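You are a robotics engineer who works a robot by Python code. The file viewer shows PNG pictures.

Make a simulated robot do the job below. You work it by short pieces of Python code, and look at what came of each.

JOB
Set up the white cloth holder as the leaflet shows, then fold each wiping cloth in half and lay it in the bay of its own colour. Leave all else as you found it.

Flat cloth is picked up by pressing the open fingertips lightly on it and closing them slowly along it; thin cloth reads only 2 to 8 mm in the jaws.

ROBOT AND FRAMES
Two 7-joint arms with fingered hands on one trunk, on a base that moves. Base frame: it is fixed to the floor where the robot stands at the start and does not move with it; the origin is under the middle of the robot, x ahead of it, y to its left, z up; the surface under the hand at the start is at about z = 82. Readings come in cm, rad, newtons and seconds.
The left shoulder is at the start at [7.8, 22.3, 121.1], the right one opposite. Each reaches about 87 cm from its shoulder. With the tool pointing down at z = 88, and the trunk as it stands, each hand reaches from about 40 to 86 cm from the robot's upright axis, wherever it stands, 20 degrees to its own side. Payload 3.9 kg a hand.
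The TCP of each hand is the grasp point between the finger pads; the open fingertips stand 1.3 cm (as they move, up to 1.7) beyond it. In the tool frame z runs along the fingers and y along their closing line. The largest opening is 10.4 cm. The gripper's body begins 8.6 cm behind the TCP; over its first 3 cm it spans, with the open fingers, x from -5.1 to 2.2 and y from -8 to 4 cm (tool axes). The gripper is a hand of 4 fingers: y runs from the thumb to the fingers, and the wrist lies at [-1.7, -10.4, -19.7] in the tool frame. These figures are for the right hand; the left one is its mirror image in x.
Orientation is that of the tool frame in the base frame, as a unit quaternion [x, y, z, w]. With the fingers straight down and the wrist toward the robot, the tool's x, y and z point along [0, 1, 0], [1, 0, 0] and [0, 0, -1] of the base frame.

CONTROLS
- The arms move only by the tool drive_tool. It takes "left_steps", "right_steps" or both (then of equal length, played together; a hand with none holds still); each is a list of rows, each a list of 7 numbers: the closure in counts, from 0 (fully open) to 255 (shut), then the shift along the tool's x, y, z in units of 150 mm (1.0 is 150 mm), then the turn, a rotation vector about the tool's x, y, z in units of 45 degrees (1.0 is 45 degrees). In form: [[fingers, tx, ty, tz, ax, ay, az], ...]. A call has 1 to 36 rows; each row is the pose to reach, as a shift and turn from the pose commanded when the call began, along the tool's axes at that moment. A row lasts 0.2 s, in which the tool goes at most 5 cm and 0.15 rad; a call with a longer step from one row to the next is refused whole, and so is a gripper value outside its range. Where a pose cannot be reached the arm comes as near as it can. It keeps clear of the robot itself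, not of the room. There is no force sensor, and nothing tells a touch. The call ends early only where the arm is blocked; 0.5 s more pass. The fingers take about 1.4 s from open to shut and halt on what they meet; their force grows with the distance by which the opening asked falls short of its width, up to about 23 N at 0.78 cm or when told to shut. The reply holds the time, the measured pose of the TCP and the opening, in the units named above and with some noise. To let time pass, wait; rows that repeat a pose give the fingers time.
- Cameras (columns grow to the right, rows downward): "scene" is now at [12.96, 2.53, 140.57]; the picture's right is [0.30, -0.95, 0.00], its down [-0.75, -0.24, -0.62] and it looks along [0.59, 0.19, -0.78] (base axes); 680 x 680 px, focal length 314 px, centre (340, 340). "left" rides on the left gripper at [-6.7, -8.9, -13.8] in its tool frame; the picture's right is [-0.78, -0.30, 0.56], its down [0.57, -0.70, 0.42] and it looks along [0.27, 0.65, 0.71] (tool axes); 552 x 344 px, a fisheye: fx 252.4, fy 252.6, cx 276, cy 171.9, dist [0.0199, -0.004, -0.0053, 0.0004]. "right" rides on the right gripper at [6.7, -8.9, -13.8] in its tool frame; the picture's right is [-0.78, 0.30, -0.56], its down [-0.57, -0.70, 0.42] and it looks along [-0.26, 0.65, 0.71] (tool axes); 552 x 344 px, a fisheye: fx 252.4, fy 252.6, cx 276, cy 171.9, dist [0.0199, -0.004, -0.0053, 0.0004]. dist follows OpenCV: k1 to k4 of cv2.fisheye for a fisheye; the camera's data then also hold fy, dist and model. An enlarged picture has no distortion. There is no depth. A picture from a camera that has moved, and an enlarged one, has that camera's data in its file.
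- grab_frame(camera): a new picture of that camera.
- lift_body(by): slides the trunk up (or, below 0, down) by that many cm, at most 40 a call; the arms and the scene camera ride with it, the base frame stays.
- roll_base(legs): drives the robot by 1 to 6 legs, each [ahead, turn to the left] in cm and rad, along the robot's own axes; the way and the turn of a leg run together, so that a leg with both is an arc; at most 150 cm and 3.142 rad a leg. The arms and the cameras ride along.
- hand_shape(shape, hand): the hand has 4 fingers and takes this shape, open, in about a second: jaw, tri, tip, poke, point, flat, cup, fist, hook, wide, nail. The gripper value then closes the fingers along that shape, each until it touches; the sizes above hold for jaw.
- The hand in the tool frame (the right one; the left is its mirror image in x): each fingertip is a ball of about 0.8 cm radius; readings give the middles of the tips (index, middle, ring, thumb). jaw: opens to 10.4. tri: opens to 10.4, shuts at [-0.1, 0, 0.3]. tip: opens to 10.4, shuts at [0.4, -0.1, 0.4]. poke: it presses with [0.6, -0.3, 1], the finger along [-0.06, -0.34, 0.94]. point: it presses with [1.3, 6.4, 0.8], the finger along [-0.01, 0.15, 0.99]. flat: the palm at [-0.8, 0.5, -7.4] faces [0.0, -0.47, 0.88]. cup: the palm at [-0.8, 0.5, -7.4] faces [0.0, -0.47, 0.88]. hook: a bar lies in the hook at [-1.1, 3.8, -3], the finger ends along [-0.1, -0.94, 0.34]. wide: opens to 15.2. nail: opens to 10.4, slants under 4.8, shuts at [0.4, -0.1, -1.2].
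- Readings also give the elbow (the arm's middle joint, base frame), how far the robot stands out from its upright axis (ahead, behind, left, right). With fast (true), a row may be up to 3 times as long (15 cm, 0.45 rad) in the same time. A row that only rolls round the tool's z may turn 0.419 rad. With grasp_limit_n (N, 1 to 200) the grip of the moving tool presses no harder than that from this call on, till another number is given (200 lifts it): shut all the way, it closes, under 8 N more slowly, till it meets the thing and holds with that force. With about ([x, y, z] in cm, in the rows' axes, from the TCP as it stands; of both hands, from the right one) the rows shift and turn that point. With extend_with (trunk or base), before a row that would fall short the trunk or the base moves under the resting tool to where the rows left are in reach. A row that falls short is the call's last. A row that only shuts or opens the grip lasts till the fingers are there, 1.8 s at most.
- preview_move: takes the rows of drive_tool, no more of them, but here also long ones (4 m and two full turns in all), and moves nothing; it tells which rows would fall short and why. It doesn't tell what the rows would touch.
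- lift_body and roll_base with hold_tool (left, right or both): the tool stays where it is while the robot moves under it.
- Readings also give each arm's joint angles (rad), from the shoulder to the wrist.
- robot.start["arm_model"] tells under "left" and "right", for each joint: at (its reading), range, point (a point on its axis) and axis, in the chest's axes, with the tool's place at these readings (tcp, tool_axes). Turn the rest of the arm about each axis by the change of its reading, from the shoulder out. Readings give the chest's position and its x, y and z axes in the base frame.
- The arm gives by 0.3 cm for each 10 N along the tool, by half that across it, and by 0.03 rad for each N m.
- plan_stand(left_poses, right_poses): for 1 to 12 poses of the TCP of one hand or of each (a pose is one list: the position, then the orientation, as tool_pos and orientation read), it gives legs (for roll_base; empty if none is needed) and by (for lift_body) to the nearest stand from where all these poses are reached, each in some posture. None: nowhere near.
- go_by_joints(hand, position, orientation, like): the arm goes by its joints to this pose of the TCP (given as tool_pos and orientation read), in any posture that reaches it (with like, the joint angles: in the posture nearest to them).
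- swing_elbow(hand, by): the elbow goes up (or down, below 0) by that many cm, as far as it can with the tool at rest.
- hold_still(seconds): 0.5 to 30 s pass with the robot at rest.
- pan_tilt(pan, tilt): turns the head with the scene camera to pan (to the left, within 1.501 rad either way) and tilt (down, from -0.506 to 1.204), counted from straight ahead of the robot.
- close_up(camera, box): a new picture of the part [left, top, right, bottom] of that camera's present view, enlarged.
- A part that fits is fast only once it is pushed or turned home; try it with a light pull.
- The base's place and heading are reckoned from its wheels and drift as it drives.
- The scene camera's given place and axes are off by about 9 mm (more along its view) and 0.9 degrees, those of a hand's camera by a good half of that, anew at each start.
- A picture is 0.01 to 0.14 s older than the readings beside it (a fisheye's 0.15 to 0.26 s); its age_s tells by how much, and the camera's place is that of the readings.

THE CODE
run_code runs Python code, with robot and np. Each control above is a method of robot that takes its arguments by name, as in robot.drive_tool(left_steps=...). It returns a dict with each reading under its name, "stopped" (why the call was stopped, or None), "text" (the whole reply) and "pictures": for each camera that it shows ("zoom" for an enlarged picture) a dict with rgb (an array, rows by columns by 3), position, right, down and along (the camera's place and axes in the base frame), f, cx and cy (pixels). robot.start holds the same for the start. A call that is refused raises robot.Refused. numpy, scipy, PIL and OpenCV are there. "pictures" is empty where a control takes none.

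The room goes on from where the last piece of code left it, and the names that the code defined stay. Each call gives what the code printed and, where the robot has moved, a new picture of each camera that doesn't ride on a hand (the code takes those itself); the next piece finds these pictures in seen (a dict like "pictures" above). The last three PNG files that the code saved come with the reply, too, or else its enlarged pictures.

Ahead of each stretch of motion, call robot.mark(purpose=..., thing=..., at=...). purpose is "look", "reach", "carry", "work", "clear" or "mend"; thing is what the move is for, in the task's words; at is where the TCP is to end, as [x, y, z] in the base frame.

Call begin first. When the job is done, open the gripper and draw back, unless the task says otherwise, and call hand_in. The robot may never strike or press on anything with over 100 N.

Request:
begin()

```text
The code runs in /workdir/runs/start0.
clock: 0.0
left_tool_pos: [49.05, 17.34, 105.04]
left_orientation: [0.707, 0.707, 0.0, 0.0]
left_gripper_width: 10.36
left_shape: jaw
left_fingertips: [[-1.22, 5.87, 0.29], [1.14, 6.01, 0.34], [3.5, 5.95, -0.04], [0.05, -6.02, 0.07]]
left_joint angles: [0.384, 0.389, -0.29, 2.382, 0.251, -2.0, 0.602]
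left_elbow: [21.16, 31.51, 97.38]
right_tool_pos: [45.83, -19.98, 103.79]
right_orientation: [0.707, 0.707, 0.0, 0.0]
right_gripper_width: 10.36
right_shape: jaw
right_fingertips: [[1.2, 5.92, 0.29], [-1.12, 6.07, 0.47], [-3.49, 5.88, -0.03], [0.01, -6.04, 0.07]]
right_joint angles: [0.243, 0.398, -0.23, 2.501, 0.246, -1.993, 0.543]
right_elbow: [17.21, -32.48, 95.64]
trunk travel left (down, up): [-66.3, 27.7]
robot x, y, heading: [0.28, -0.11, -0.002]
stands out: [56.8, 23.5, 38.5, 39.3]
chest position: [0.04, -0.01, 120.95]
chest axes: [[1.0, 0.0, -0.0001], [0.0, 1.0, 0.0], [0.0001, 0.0, 1.0]]
head pan, tilt: [0.309, 0.902]
at 0 s; pictures: scene
```

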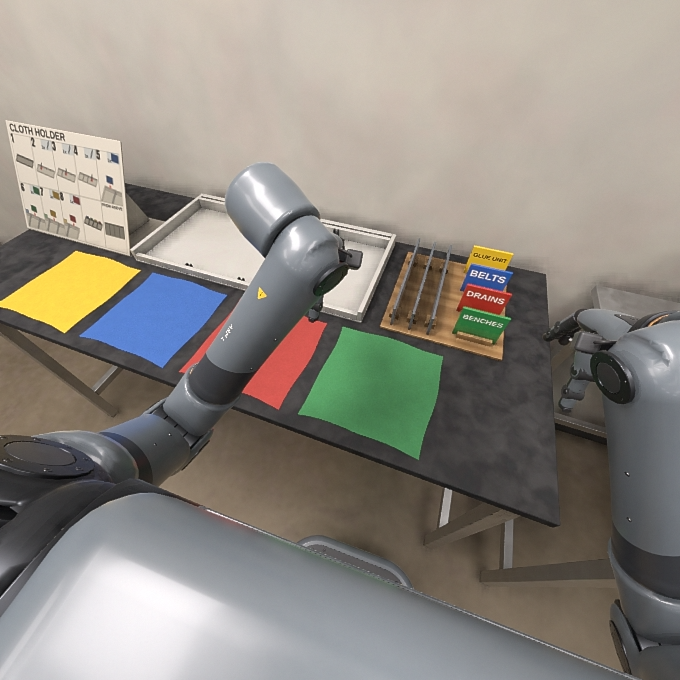

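```python
from PIL import Image
import cv2, json
print(robot.start.keys())
print(robot.start['arm_model'])
def sv(p,name):
    Image.fromarray(p['rgb'] if isinstance(p,dict) else p).save(name)
r=robot.close_up(camera='scene',box=[0,110,150,260]); sv(r['pictures']['zoom'],'a.png')
print({k:v for k,v in r['pictures']['zoom'].items() if k!='rgb'}, r['pictures']['zoom']['rgb'].shape)
r=robot.close_up(camera='scene',box=[370,220,530,380]); sv(r['pictures']['zoom'],'b.png')
r=robot.close_up(camera='scene',box=[120,130,410,420]); sv(r['pictures']['zoom'],'c.png')
```

```text
dict_keys(['stopped', 'text', 'clock', 'left_tool_pos', 'left_orientation', 'left_gripper_width', 'left_shape', 'left_fingertips', 'left_joint angles', 'left_elbow', 'right_tool_pos', 'right_orientation', 'right_gripper_width', 'right_shape', 'right_fingertips', 'right_joint angles', 'right_elbow', 'trunk travel left (down, up)', 'robot x, y, heading', 'stands out', 'chest position', 'chest axes', 'head pan, tilt', 'pictures', 'arm_model'])
{'left': {'at': [0.38415, 0.38886, -0.29025, 2.3822, 0.25203, -2.00085, 0.60266], 'range': [[-1.15192, 2.96706], [-0.40143, 2.56563], [-2.56563, 2.56563], [0.03491, 2.51327], [-2.86234, 2.86234], [-2.00713, 2.00713], [-3.00197, 3.00197]], 'point': [[6.98, 15.35, 0.01], [7.75, 22.26, 0.15], [10.99, 25.36, -7.27], [21.22, 31.5, -23.9], [27.72, 25.81, -16.59], [38.55, 18.94, 3.67], [41.86, 18.95, -0.73]], 'axis': [[0.0, -0.9553, -0.2955], [0.9271, -0.1107, 0.3581], [-0.3734, -0.3578, 0.8559], [-0.2333, -0.8568, -0.4599], [-0.3473, 0.5152, -0.7835], [-0.4524, -0.8239, -0.3412], [-0.6018, -0.0003, 0.7987]], 'slides': [False, False, False, False, False, False, False], 'tcp': [49.0, 17.27, -15.99], 'tool_axes': [[-0.0004, 1.0, 0.0001], [1.0, 0.0004, -0.0001], [-0.0001, 0.0001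, -1.0]]}, 'right': {'at': [0.24312, 0.39846, -0.23003, 2.50053, 0.24627, -1.99369, 0.54297], 'range': [[-1.15192, 2.96706], [-0.40143, 2.56563], [-2.56563, 2.56563], [0.03491, 2.51327], [-2.86234, 2.86234], [-2.00713, 2.00713], [-3.00197, 3.00197]], 'point': [[6.98, -15.35, 0.01], [7.48, -22.29, 0.07], [9.56, -25.58, -7.69], [17.24, -32.42, -25.37], [24.04, -27.29, -17.94], [35.3, -21.64, 2.47], [38.61, -21.64, -1.93]], 'axis': [[0.0, -0.9553, 0.2955], [-0.9706, -0.0711, -0.2301], [0.2397, -0.3793, -0.8937], [0.1982, -0.882, 0.4275], [0.3762, 0.4713, 0.7977], [0.4128, -0.8561, 0.311], [0.602, 0.0002, -0.7985]], 'slides': [False, False, False, False, False, False, False], 'tcp': [45.75, -19.96, -17.19], 'tool_axes': [[-0.0003, 1.0, 0.0], [1.0, 0.0003, 0.0002], [0.0002, 0.0, -1.0]]}}
{'position': array([ 12.96,   2.53, 140.57]), 'right': array([ 0.3041, -0.9526,  0.    ]), 'down': array([-0.7477, -0.2387, -0.6197]), 'along': array([ 0.5903,  0.1885, -0.7848]), 'f': 1424.8, 'cx': 1541.3, 'cy': 1042.7, 'age_s': 0.023} (680, 680, 3)
at 0 s; pictures: a.png, b.png, c.png
```

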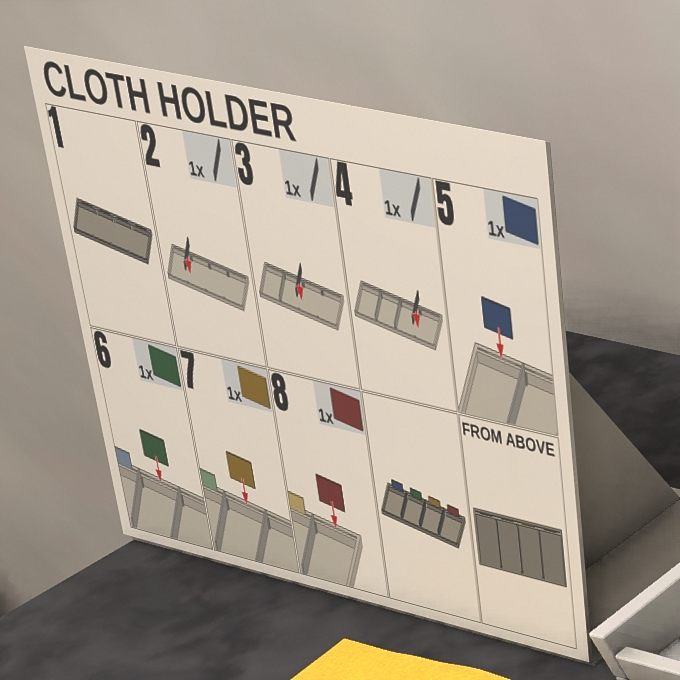

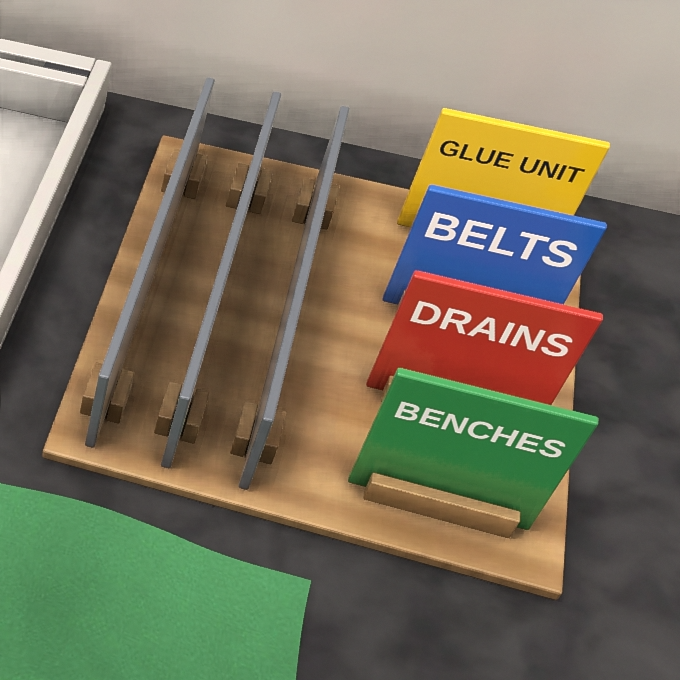

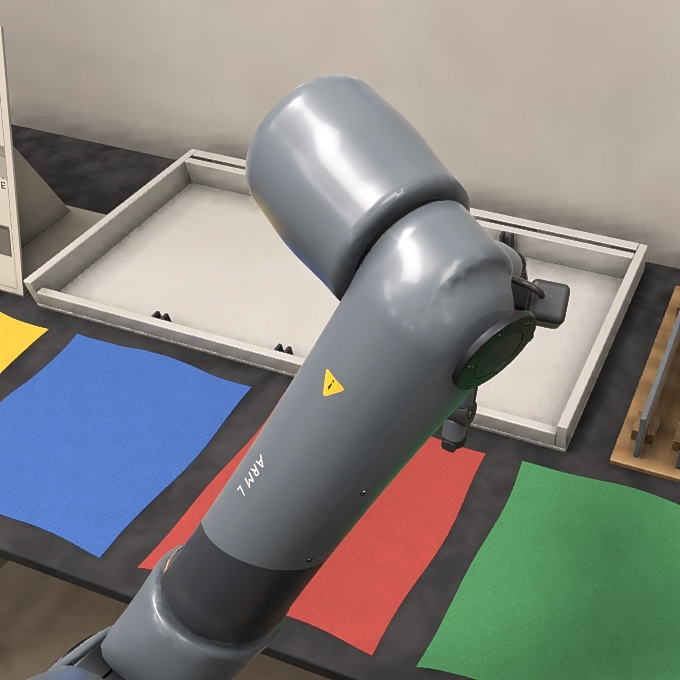

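```python
r=robot.close_up(camera='scene',box=[5,130,70,195]); a=r['pictures']['zoom']['rgb']
r=robot.close_up(camera='scene',box=[60,135,130,205]); b=r['pictures']['zoom']['rgb']
r=robot.close_up(camera='scene',box=[15,175,85,245]); c=r['pictures']['zoom']['rgb']
r=robot.close_up(camera='scene',box=[68,185,138,255]); d=r['pictures']['zoom']['rgb']
sv(np.vstack([np.hstack([a,b]),np.hstack([c,d])]),'a.png')
L=robot.grab_frame(camera='left')['pictures']['left']; R=robot.grab_frame(camera='right')['pictures']['right']
print({k:v for k,v in L.items() if k!='rgb'})
sv(cv2.resize(L['rgb'],None,fx=2,fy=2,interpolation=cv2.INTER_CUBIC),'b.png'); sv(cv2.resize(R['rgb'],None,fx=2,fy=2,interpolation=cv2.INTER_CUBIC),'c.png')
S0=robot.start['pictures']['scene']; L0=L; R0=R
```

```text
{'position': array([ 40.1 ,  10.44, 118.75]), 'right': array([-0.2961, -0.7755, -0.5577]), 'down': array([-0.7014,  0.5728, -0.4243]), 'along': array([ 0.6485,  0.2654, -0.7135]), 'f': 252.4, 'cx': 276.0, 'cy': 171.9, 'fy': 252.6, 'dist': array([ 0.0199, -0.004 , -0.0053,  0.0004]), 'model': 'fisheye', 'age_s': 0.193}
at 0 s; pictures: a.png, b.png, c.png
```

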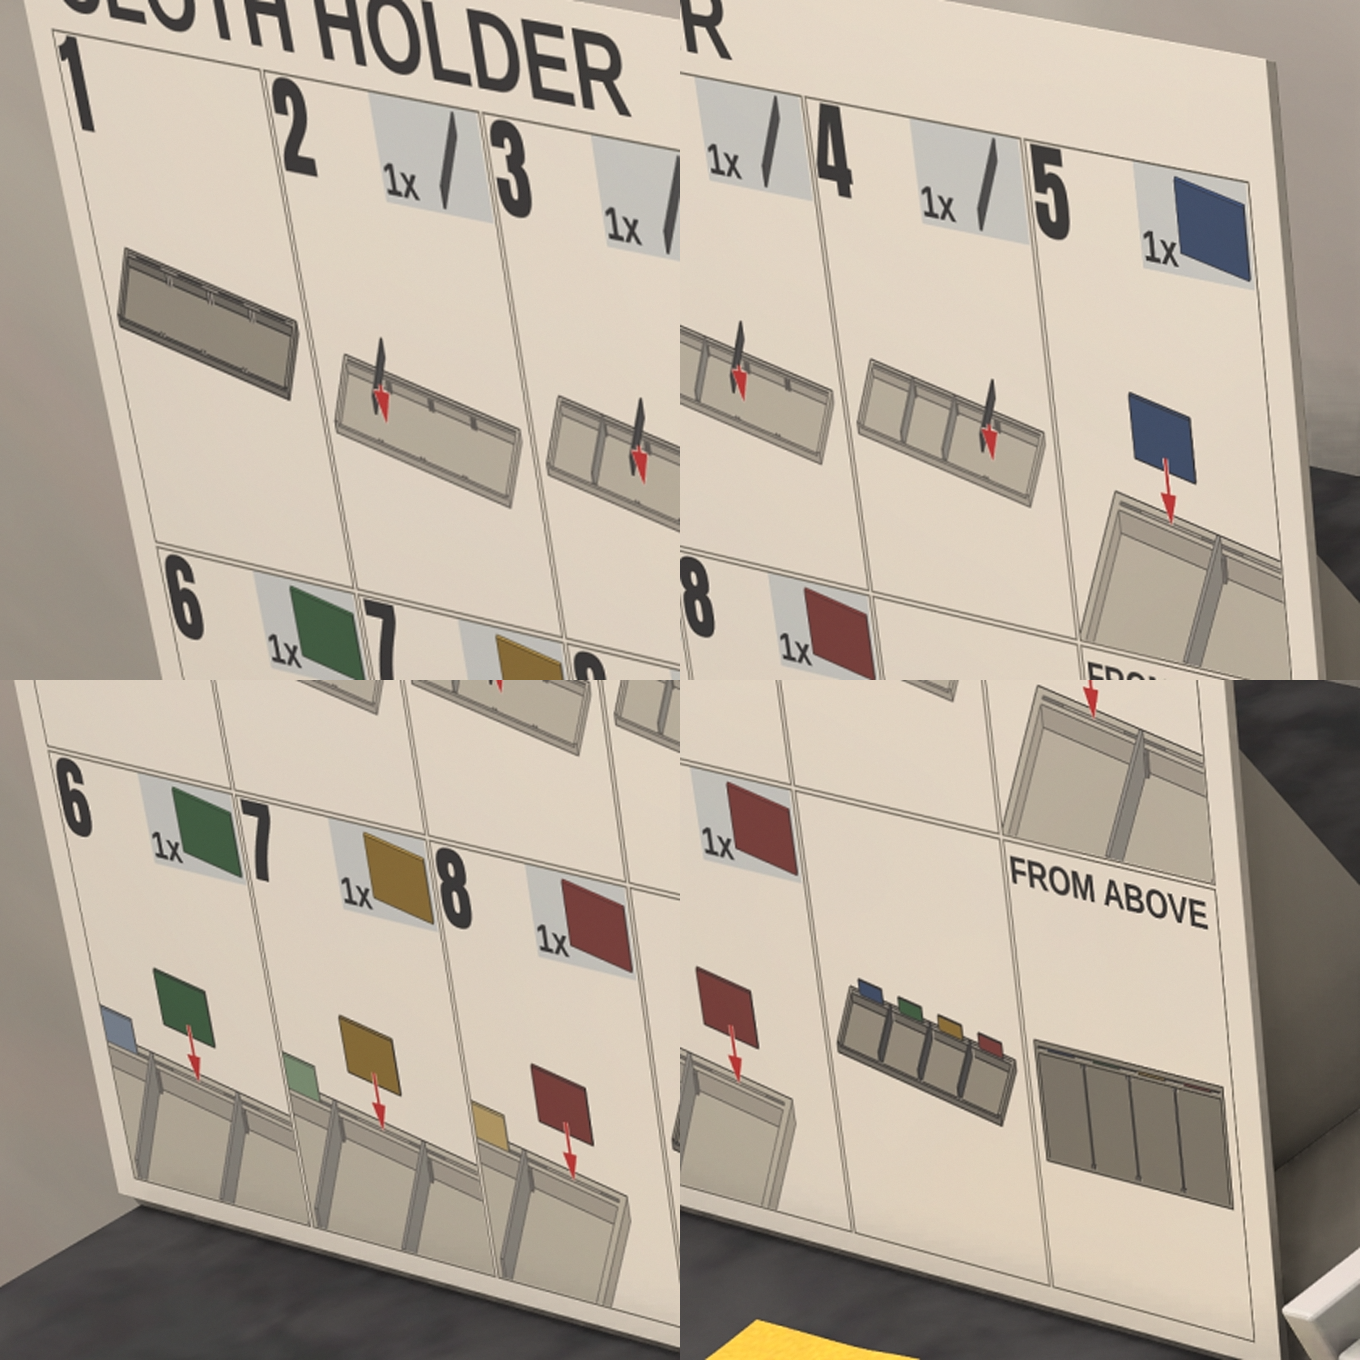

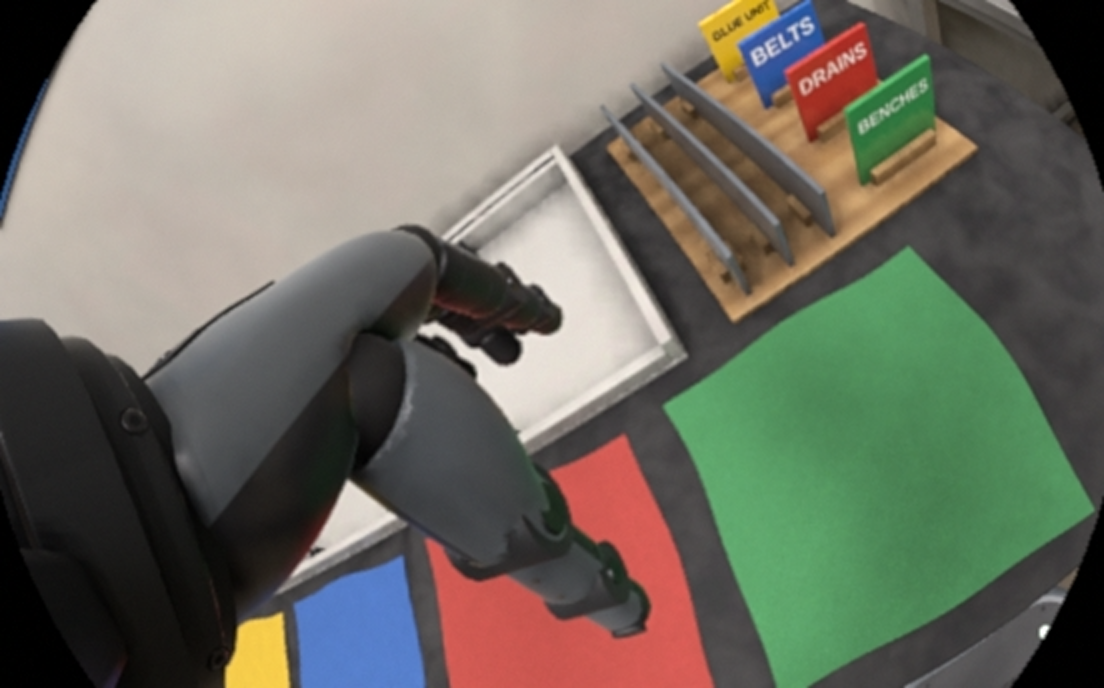

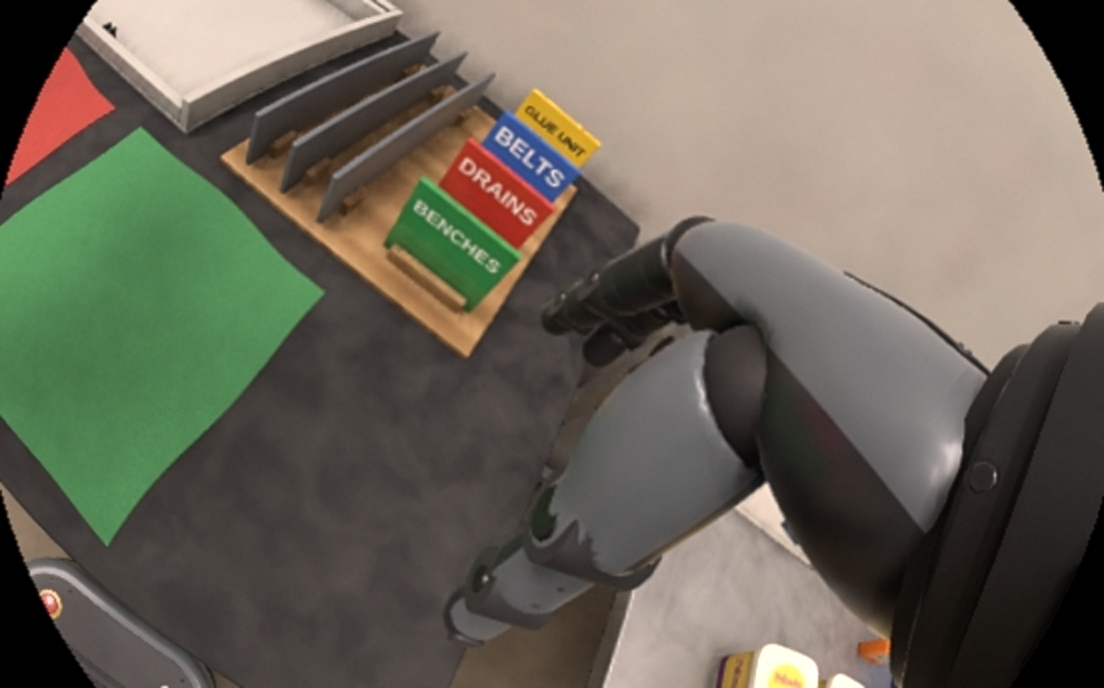

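```python
from scipy.spatial.transform import Rotation as Rot
np.set_printoptions(precision=2,suppress=True,linewidth=160)
def ray(p,u,v):
    if p.get('model')=='fisheye':
        K=np.array([[p['f'],0,p['cx']],[0,p['fy'],p['cy']],[0,0,1.]])
        x,y=cv2.fisheye.undistortPoints(np.array([[[u,v]]],float),K,np.array(p['dist'],float))[0,0]
    else:
        x=(u-p['cx'])/p['f']; y=(v-p['cy'])/p.get('fy',p['f'])
    d=x*np.array(p['right'])+y*np.array(p['down'])+np.array(p['along'])
    return np.array(p['position'],float), d/np.linalg.norm(d)
def onz(p,u,v,z):
    o,d=ray(p,u,v); return o+d*(z-o[2])/d[2]
def proj(p,X):
    X=np.atleast_2d(np.array(X,float))-p['position']
    c=np.stack([X@p['right'],X@p['down'],X@p['along']],-1)
    if p.get('model')=='fisheye':
        r=np.hypot(c[:,0],c[:,1]); th=np.arctan2(r,c[:,2]); k=p['dist']
        td=th*(1+k[0]*th**2+k[1]*th**4+k[2]*th**6+k[3]*th**8); s=td/np.maximum(r,1e-9)
        return np.stack([p['cx']+p['f']*c[:,0]*s,p['cy']+p['fy']*c[:,1]*s],-1)
    return np.stack([p['cx']+p['f']*c[:,0]/c[:,2],p['cy']+p.get('fy',p['f'])*c[:,1]/c[:,2]],-1)
def tri(*obs):
    A=np.zeros((3,3));b=np.zeros(3);rs=[]
    for p,u,v in obs:
        o,d=ray(p,u,v); M=np.eye(3)-np.outer(d,d); A+=M; b+=M@o; rs.append((o,M))
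    X=np.linalg.solve(A,b)
    return X,[round(float(np.linalg.norm(M@(X-o))),2) for o,M in rs]
def topview(p,z,xr,yr,s=10,grid=5):
    xs=np.arange(xr[1],xr[0],-1/s); ys=np.arange(yr[1],yr[0],-1/s)
    XX,YY=np.meshgrid(xs,ys,indexing='ij')
    uv=proj(p,np.stack([XX.ravel(),YY.ravel(),np.full(XX.size,z)],-1)).reshape(*XX.shape,2).astype(np.float32)
    im=cv2.remap(p['rgb'],uv[...,0],uv[...,1],cv2.INTER_CUBIC)
    if grid:
        ov=im.copy()
        for x in np.arange(np.ceil(xr[0]/grid)*grid,xr[1],grid):
            r=int(round((xr[1]-x)*s)); cv2.line(ov,(0,r),(im.shape[1],r),(0,255,255),1); cv2.putText(im,'%g'%x,(0,r-2),0,0.4,(255,0,255),1);cv2.putText(ov,'%g'%x,(0,r-2),0,0.4,(255,0,255),1)
        for y in np.arange(np.ceil(yr[0]/grid)*grid,yr[1],grid):
            c=int(round((yr[1]-y)*s)); cv2.line(ov,(c,0),(c,im.shape[0]),(0,255,255),1); cv2.putText(im,'%g'%y,(c+2,10),0,0.4,(255,0,255),1);cv2.putText(ov,'%g'%y,(c+2,10),0,0.4,(255,0,255),1)
        im=cv2.addWeighted(im,0.7,ov,0.3,0)
    return im
def zoom(cam,box):
    return robot.close_up(camera=cam,box=[int(b) for b in box])['pictures']['zoom']
sv(topview(S0,82,(15,95),(-25,115),s=10),'a.png')
ZL=zoom('left',[260,0,500,200]); ZR=zoom('right',[80,0,320,200]); ZS=zoom('scene',[370,220,530,380])
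print(ZL['rgb'].shape)
sv(ZL,'b.png'); sv(ZR,'c.png')
```

```text
(552, 552, 3)
at 0 s; pictures: a.png, b.png, c.png
```

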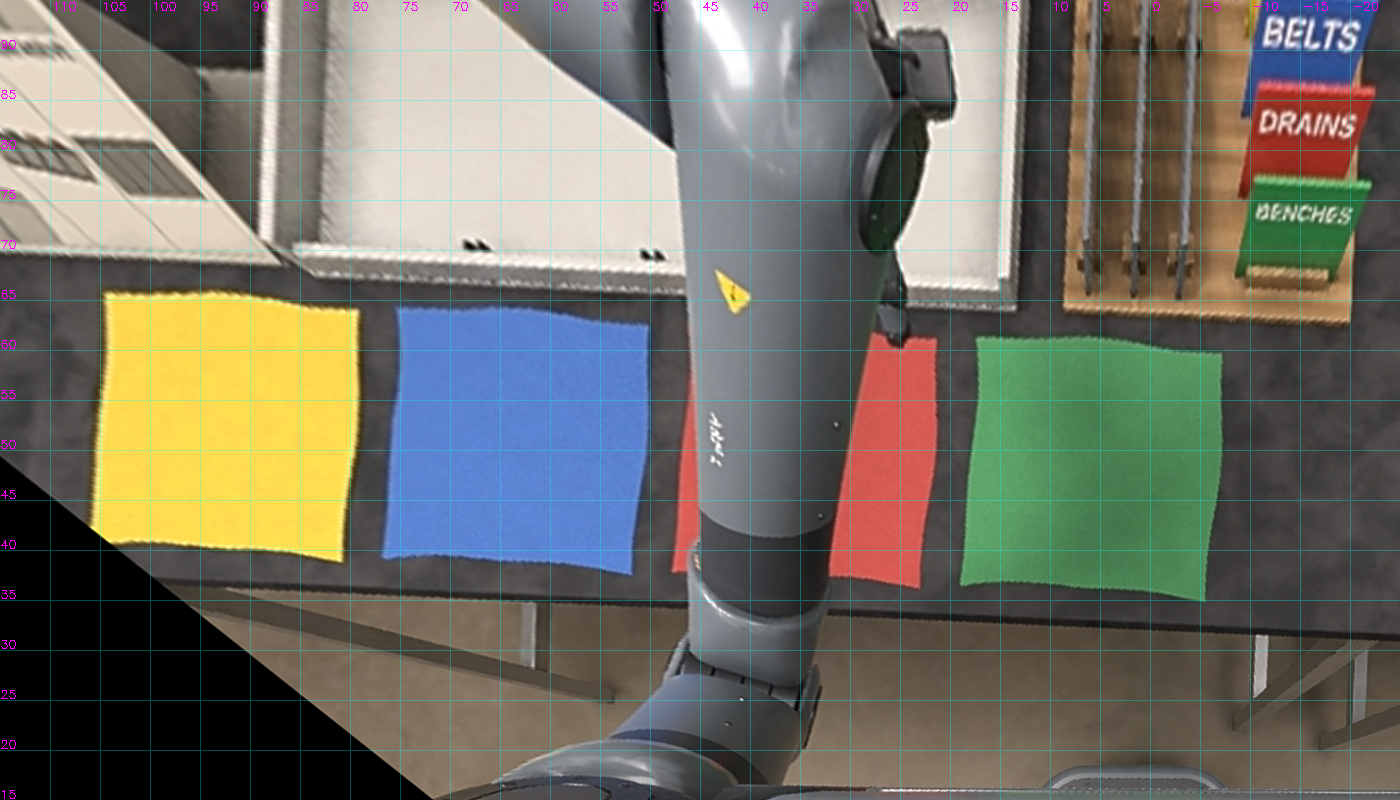

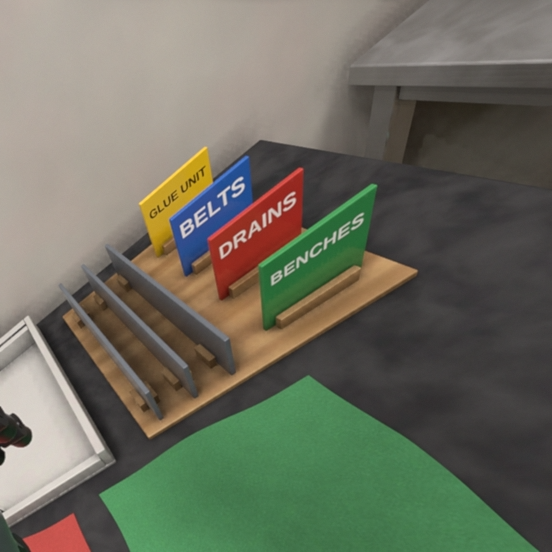

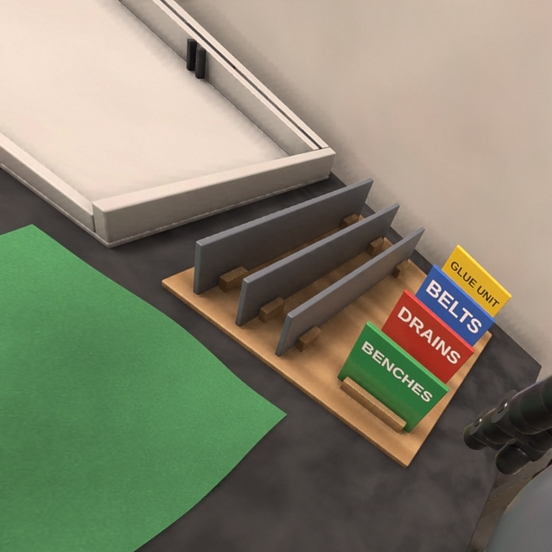

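```python
def gridim(p,scale=2,step=50):
    im=cv2.resize(p['rgb'],None,fx=scale,fy=scale,interpolation=cv2.INTER_CUBIC)
    for t in range(0,p['rgb'].shape[1],step):
        c=int((t+.5)*scale)
        cv2.line(im,(c,0),(c,8),(255,0,255),1); cv2.putText(im,str(t),(c+2,20),0,0.4,(255,0,255),1)
        cv2.line(im,(0,c),(8,c),(255,0,255),1); cv2.putText(im,str(t),(10,c+4),0,0.4,(255,0,255),1)
    return im
ZL=zoom('left',[290,0,470,170]); ZR=zoom('right',[100,0,300,180]); ZS=zoom('scene',[370,225,525,380])
for z,n in ((ZL,'a'),(ZR,'b'),(ZS,'c')):
    sv(cv2.resize(z['rgb'],None,fx=2,fy=2,interpolation=cv2.INTER_CUBIC),n+'.png'); print({k:v for k,v in z.items() if k!='rgb'})
```

```text
{'position': array([ 40.1 ,  10.44, 118.75]), 'right': array([-0.3 , -0.78, -0.56]), 'down': array([-0.7 ,  0.57, -0.42]), 'along': array([ 0.65,  0.27, -0.71]), 'f': 479.6, 'cx': -26.9, 'cy': 533.8, 'age_s': 0.193}
{'position': array([ 36.9 , -13.27, 117.64]), 'right': array([ 0.3 , -0.78,  0.56]), 'down': array([-0.7 , -0.57, -0.43]), 'along': array([ 0.65, -0.26, -0.71]), 'f': 483.3, 'cx': 497.5, 'cy': 509.5, 'age_s': 0.225}
{'position': array([ 12.96,   2.53, 140.57]), 'right': array([ 0.3 , -0.95,  0.  ]), 'down': array([-0.75, -0.24, -0.62]), 'along': array([ 0.59,  0.19, -0.78]), 'f': 1378.8, 'cx': -131.6, 'cy': 504.5, 'age_s': 0.023}
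at 0 s; pictures: a.png, b.png, c.png
```

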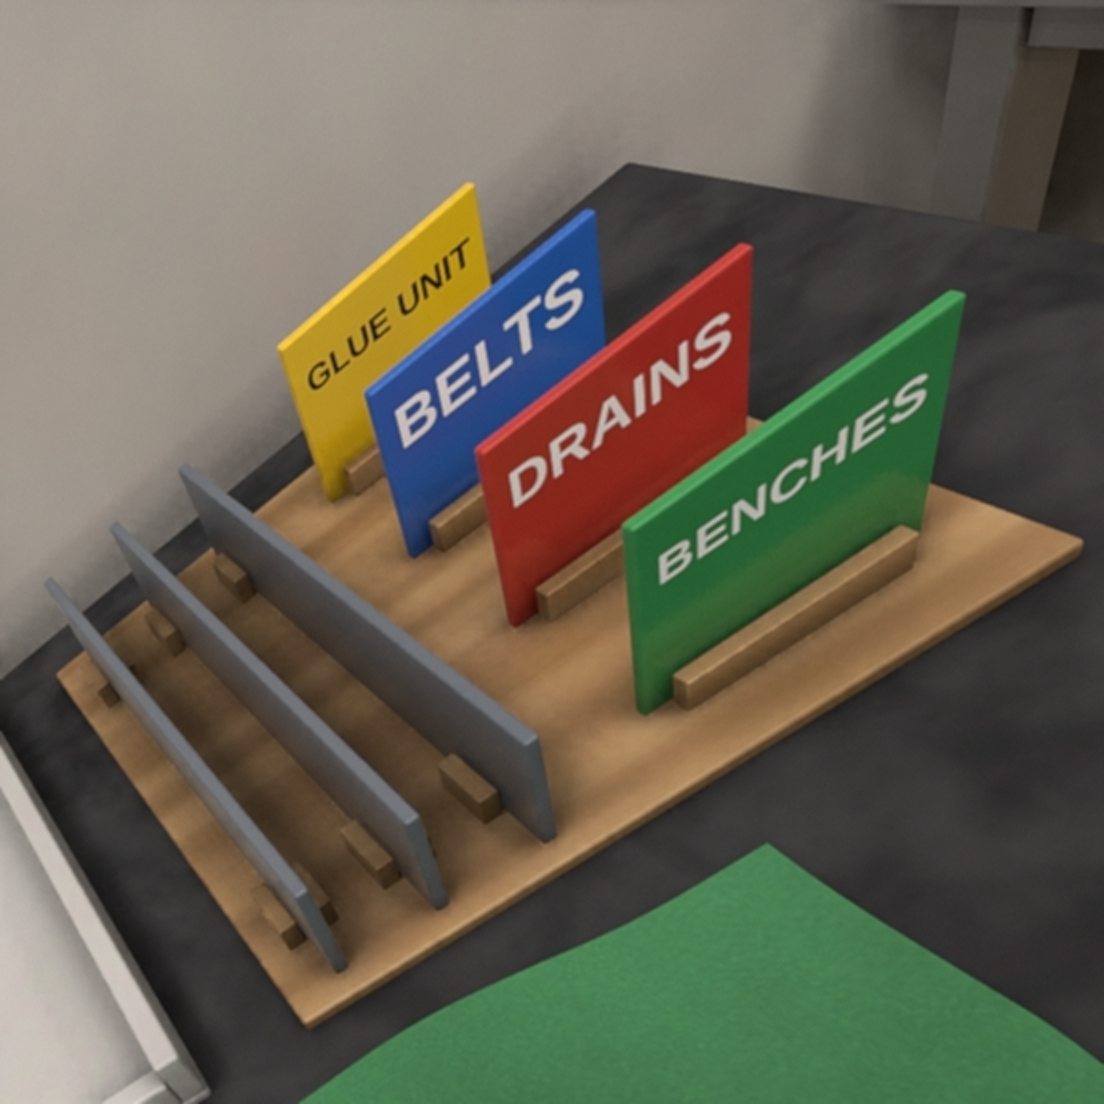

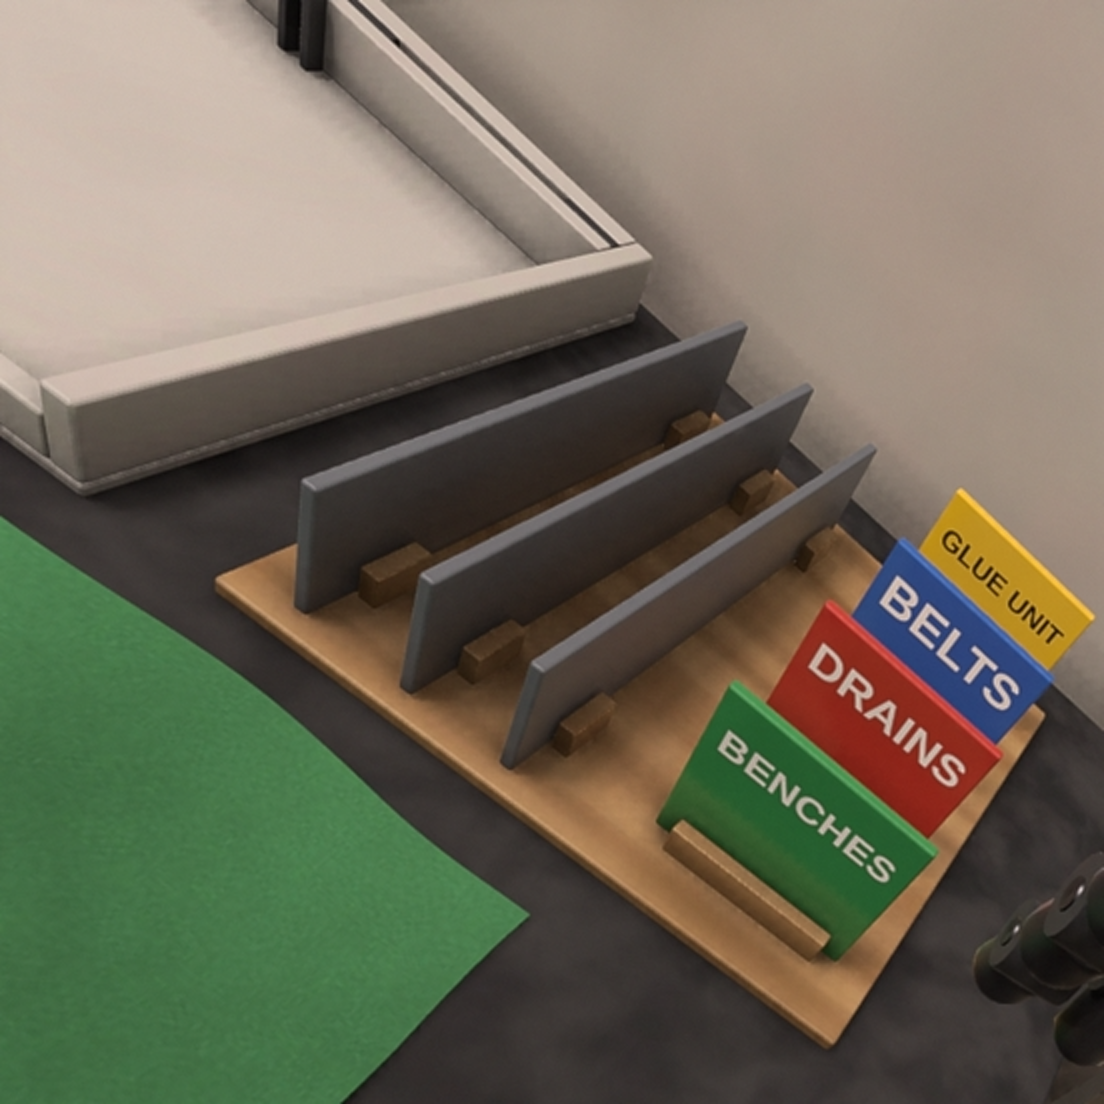

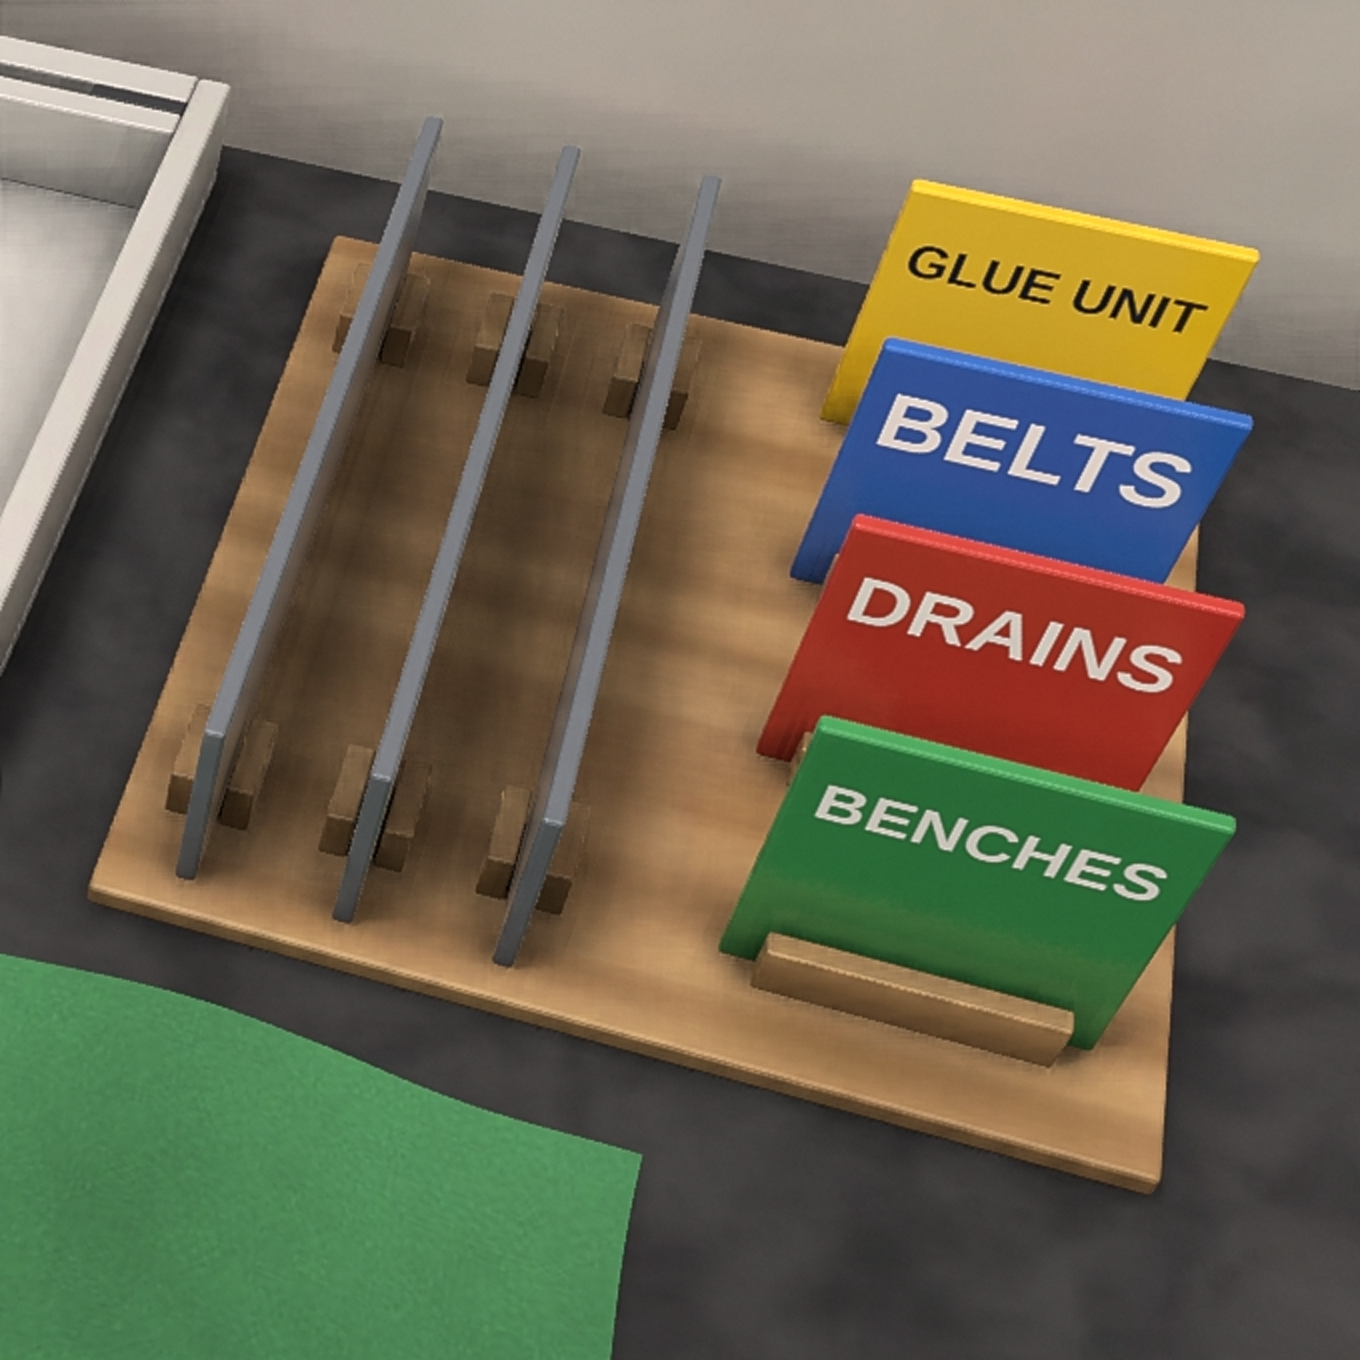

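```python
F={
'D1nt':((298,895),(310,484),(213,735)),
'D1ft':((52,580),(741,325),(434,119)),
'D1nb':((339,968),(303,611),(186,878)),
'D2nt':((411,819),(427,577),(381,777)),
'D2ft':((116,524),(807,386),(571,148)),
'D2nb':((441,906),(408,690),(343,920)),
'D3nt':((531,739),(539,664),(552,822)),
'D3ft':((186,467),(871,447),(711,178)),
'D3nb':((549,839),(508,766),(504,964)),
'GL':((628,523),(735,686),(822,722)),
'GR':((958,293),(934,850),(1233,821)),
'RL':((480,448),(831,604),(857,520)),
'RR':((746,246),(999,755),(1242,607)),
'BL':((370,392),(903,541),(887,343)),
'BR':((591,212),(1052,679),(1251,420)),
'YL':((282,346),(961,491),(915,184)),
'YR':((470,185),(1093,616),(1257,254)),
'bFL':((309,1021),(216,580),(89,888)),
'bFR':((1082,541),(832,1043),(1160,1180)),
'gFR':((767,843),(529,914),(642,1156))}
OBS=[]  # (name, camname, pic, u, v)
def meta(p): return {k:v for k,v in p.items() if k!='rgb'}
for k,(a,b,c) in F.items():
    for cn,p,uv in (('left',ZL,a),('right',ZR,b),('scene',ZS,c)):
        OBS.append((k,cn,meta(p),uv[0]/2,uv[1]/2))
    X,e=tri((ZL,a[0]/2,a[1]/2),(ZR,b[0]/2,b[1]/2),(ZS,c[0]/2,c[1]/2)); X2,e2=tri((ZL,a[0]/2,a[1]/2),(ZR,b[0]/2,b[1]/2))
    print(k,X,e,X2,e2)
# fingertips in hand cameras
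ZLf=zoom('left',[200,110,380,340]); ZRf=zoom('right',[170,110,350,340])
def tool(r,h):
    return np.array(r[h+'_tool_pos'],float), Rot.from_quat(r[h+'_orientation']).as_matrix()
def draw(p,pts,rad=None,scale=2,col=(255,0,255)):
    im=cv2.resize(p['rgb'],None,fx=scale,fy=scale,interpolation=cv2.INTER_CUBIC)
    for X in pts:
        u,v=proj(p,X)[0]*scale-0.5
        if abs(u)>1e4 or abs(v)>1e4: continue
        if rad: 
            rr=rad*p['f']/((np.array(X)-p['position'])@p['along'])*scale
            cv2.circle(im,(int(round(u)),int(round(v))),int(rr),col,1)
        cv2.drawMarker(im,(int(round(u)),int(round(v))),col,cv2.MARKER_CROSS,9,1)
    return im
for h,z,n in (('left',ZLf,'a'),('right',ZRf,'b')):
    P,Rm=tool(robot.start,h); tips=[P+Rm@np.array(t) for t in robot.start[h+'_fingertips']]
    sv(draw(z,tips,0.8),n+'.png')
z=zoom('scene',[530,295,660,425]); P,Rm=tool(robot.start,'right'); tips=[P+Rm@np.array(t) for t in robot.start['right_fingertips']]
ZSr=z; sv(draw(z,tips,0.8),'c.png')
```

```text
D1nt [63.4   6.05 89.58] [0.22, 0.09, 0.18] [63.46  6.16 89.44] [0.14, 0.14]
D1ft [91.92  4.62 89.31] [0.34, 0.05, 0.37] [91.47  4.55 89.35] [0.13, 0.13]
D1nb [63.46  5.99 83.93] [0.13, 0.04, 0.16] [63.52  6.08 83.76] [0.03, 0.03]
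D2nt [63.16  1.68 89.65] [0.18, 0.06, 0.16] [63.18  1.76 89.55] [0.11, 0.11]
D2ft [91.74  0.32 89.34] [0.27, 0.05, 0.31] [91.38  0.3  89.36] [0.11, 0.11]
D2nb [63.24  1.66 83.93] [0.16, 0.01, 0.17] [63.27  1.73 83.77] [0.06, 0.06]
D3nt [63.03 -2.65 89.6 ] [0.17, 0.09, 0.12] [63.03 -2.59 89.54] [0.12, 0.12]
D3ft [91.61 -4.03 89.24] [0.3, 0.02, 0.32] [91.25 -4.05 89.26] [0.13, 0.13]
D3nb [63.1  -2.69 83.83] [0.17, 0.01, 0.17] [63.11 -2.64 83.68] [0.07, 0.07]
GL [65.71 -8.27 92.22] [0.06, 0.03, 0.09] [65.69 -8.25 92.19] [0.02, 0.02]
GR [ 65.11 -17.63  92.37] [0.14, 0.03, 0.14] [ 65.06 -17.59  92.33] [0.07, 0.07]
RL [73.56 -8.67 92.13] [0.13, 0.04, 0.09] [73.51 -8.67 92.11] [0.08, 0.08]
RR [ 72.94 -18.06  92.21] [0.13, 0.04, 0.17] [ 72.86 -18.03  92.18] [0.05, 0.05]
BL [81.22 -9.02 92.11] [0.19, 0.06, 0.14] [81.12 -9.03 92.09] [0.12, 0.12]
BR [ 80.83 -18.51  92.08] [0.19, 0.02, 0.17] [ 80.7  -18.5   92.06] [0.1, 0.1]
YL [89.06 -9.41 92.06] [0.2, 0.03, 0.18] [88.87 -9.43 92.06] [0.11, 0.11]
YR [ 88.63 -18.85  92.05] [0.18, 0.05, 0.14] [ 88.49 -18.83  92.05] [0.11, 0.11]
bFL [62.13  8.27 84.1 ] [0.14, 0.04, 0.13] [62.13  8.28 83.99] [0.08, 0.08]
bFR [ 61.19 -19.4   83.67] [0.09, 0.1, 0.17] [ 61.2  -19.45  83.5 ] [0.01, 0.01]
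gFR [58.36 -6.96 83.28] [0.11, 0.05, 0.15] [58.37 -6.93 83.14] [0.02, 0.02]
at 0 s; pictures: a.png, b.png, c.png
```

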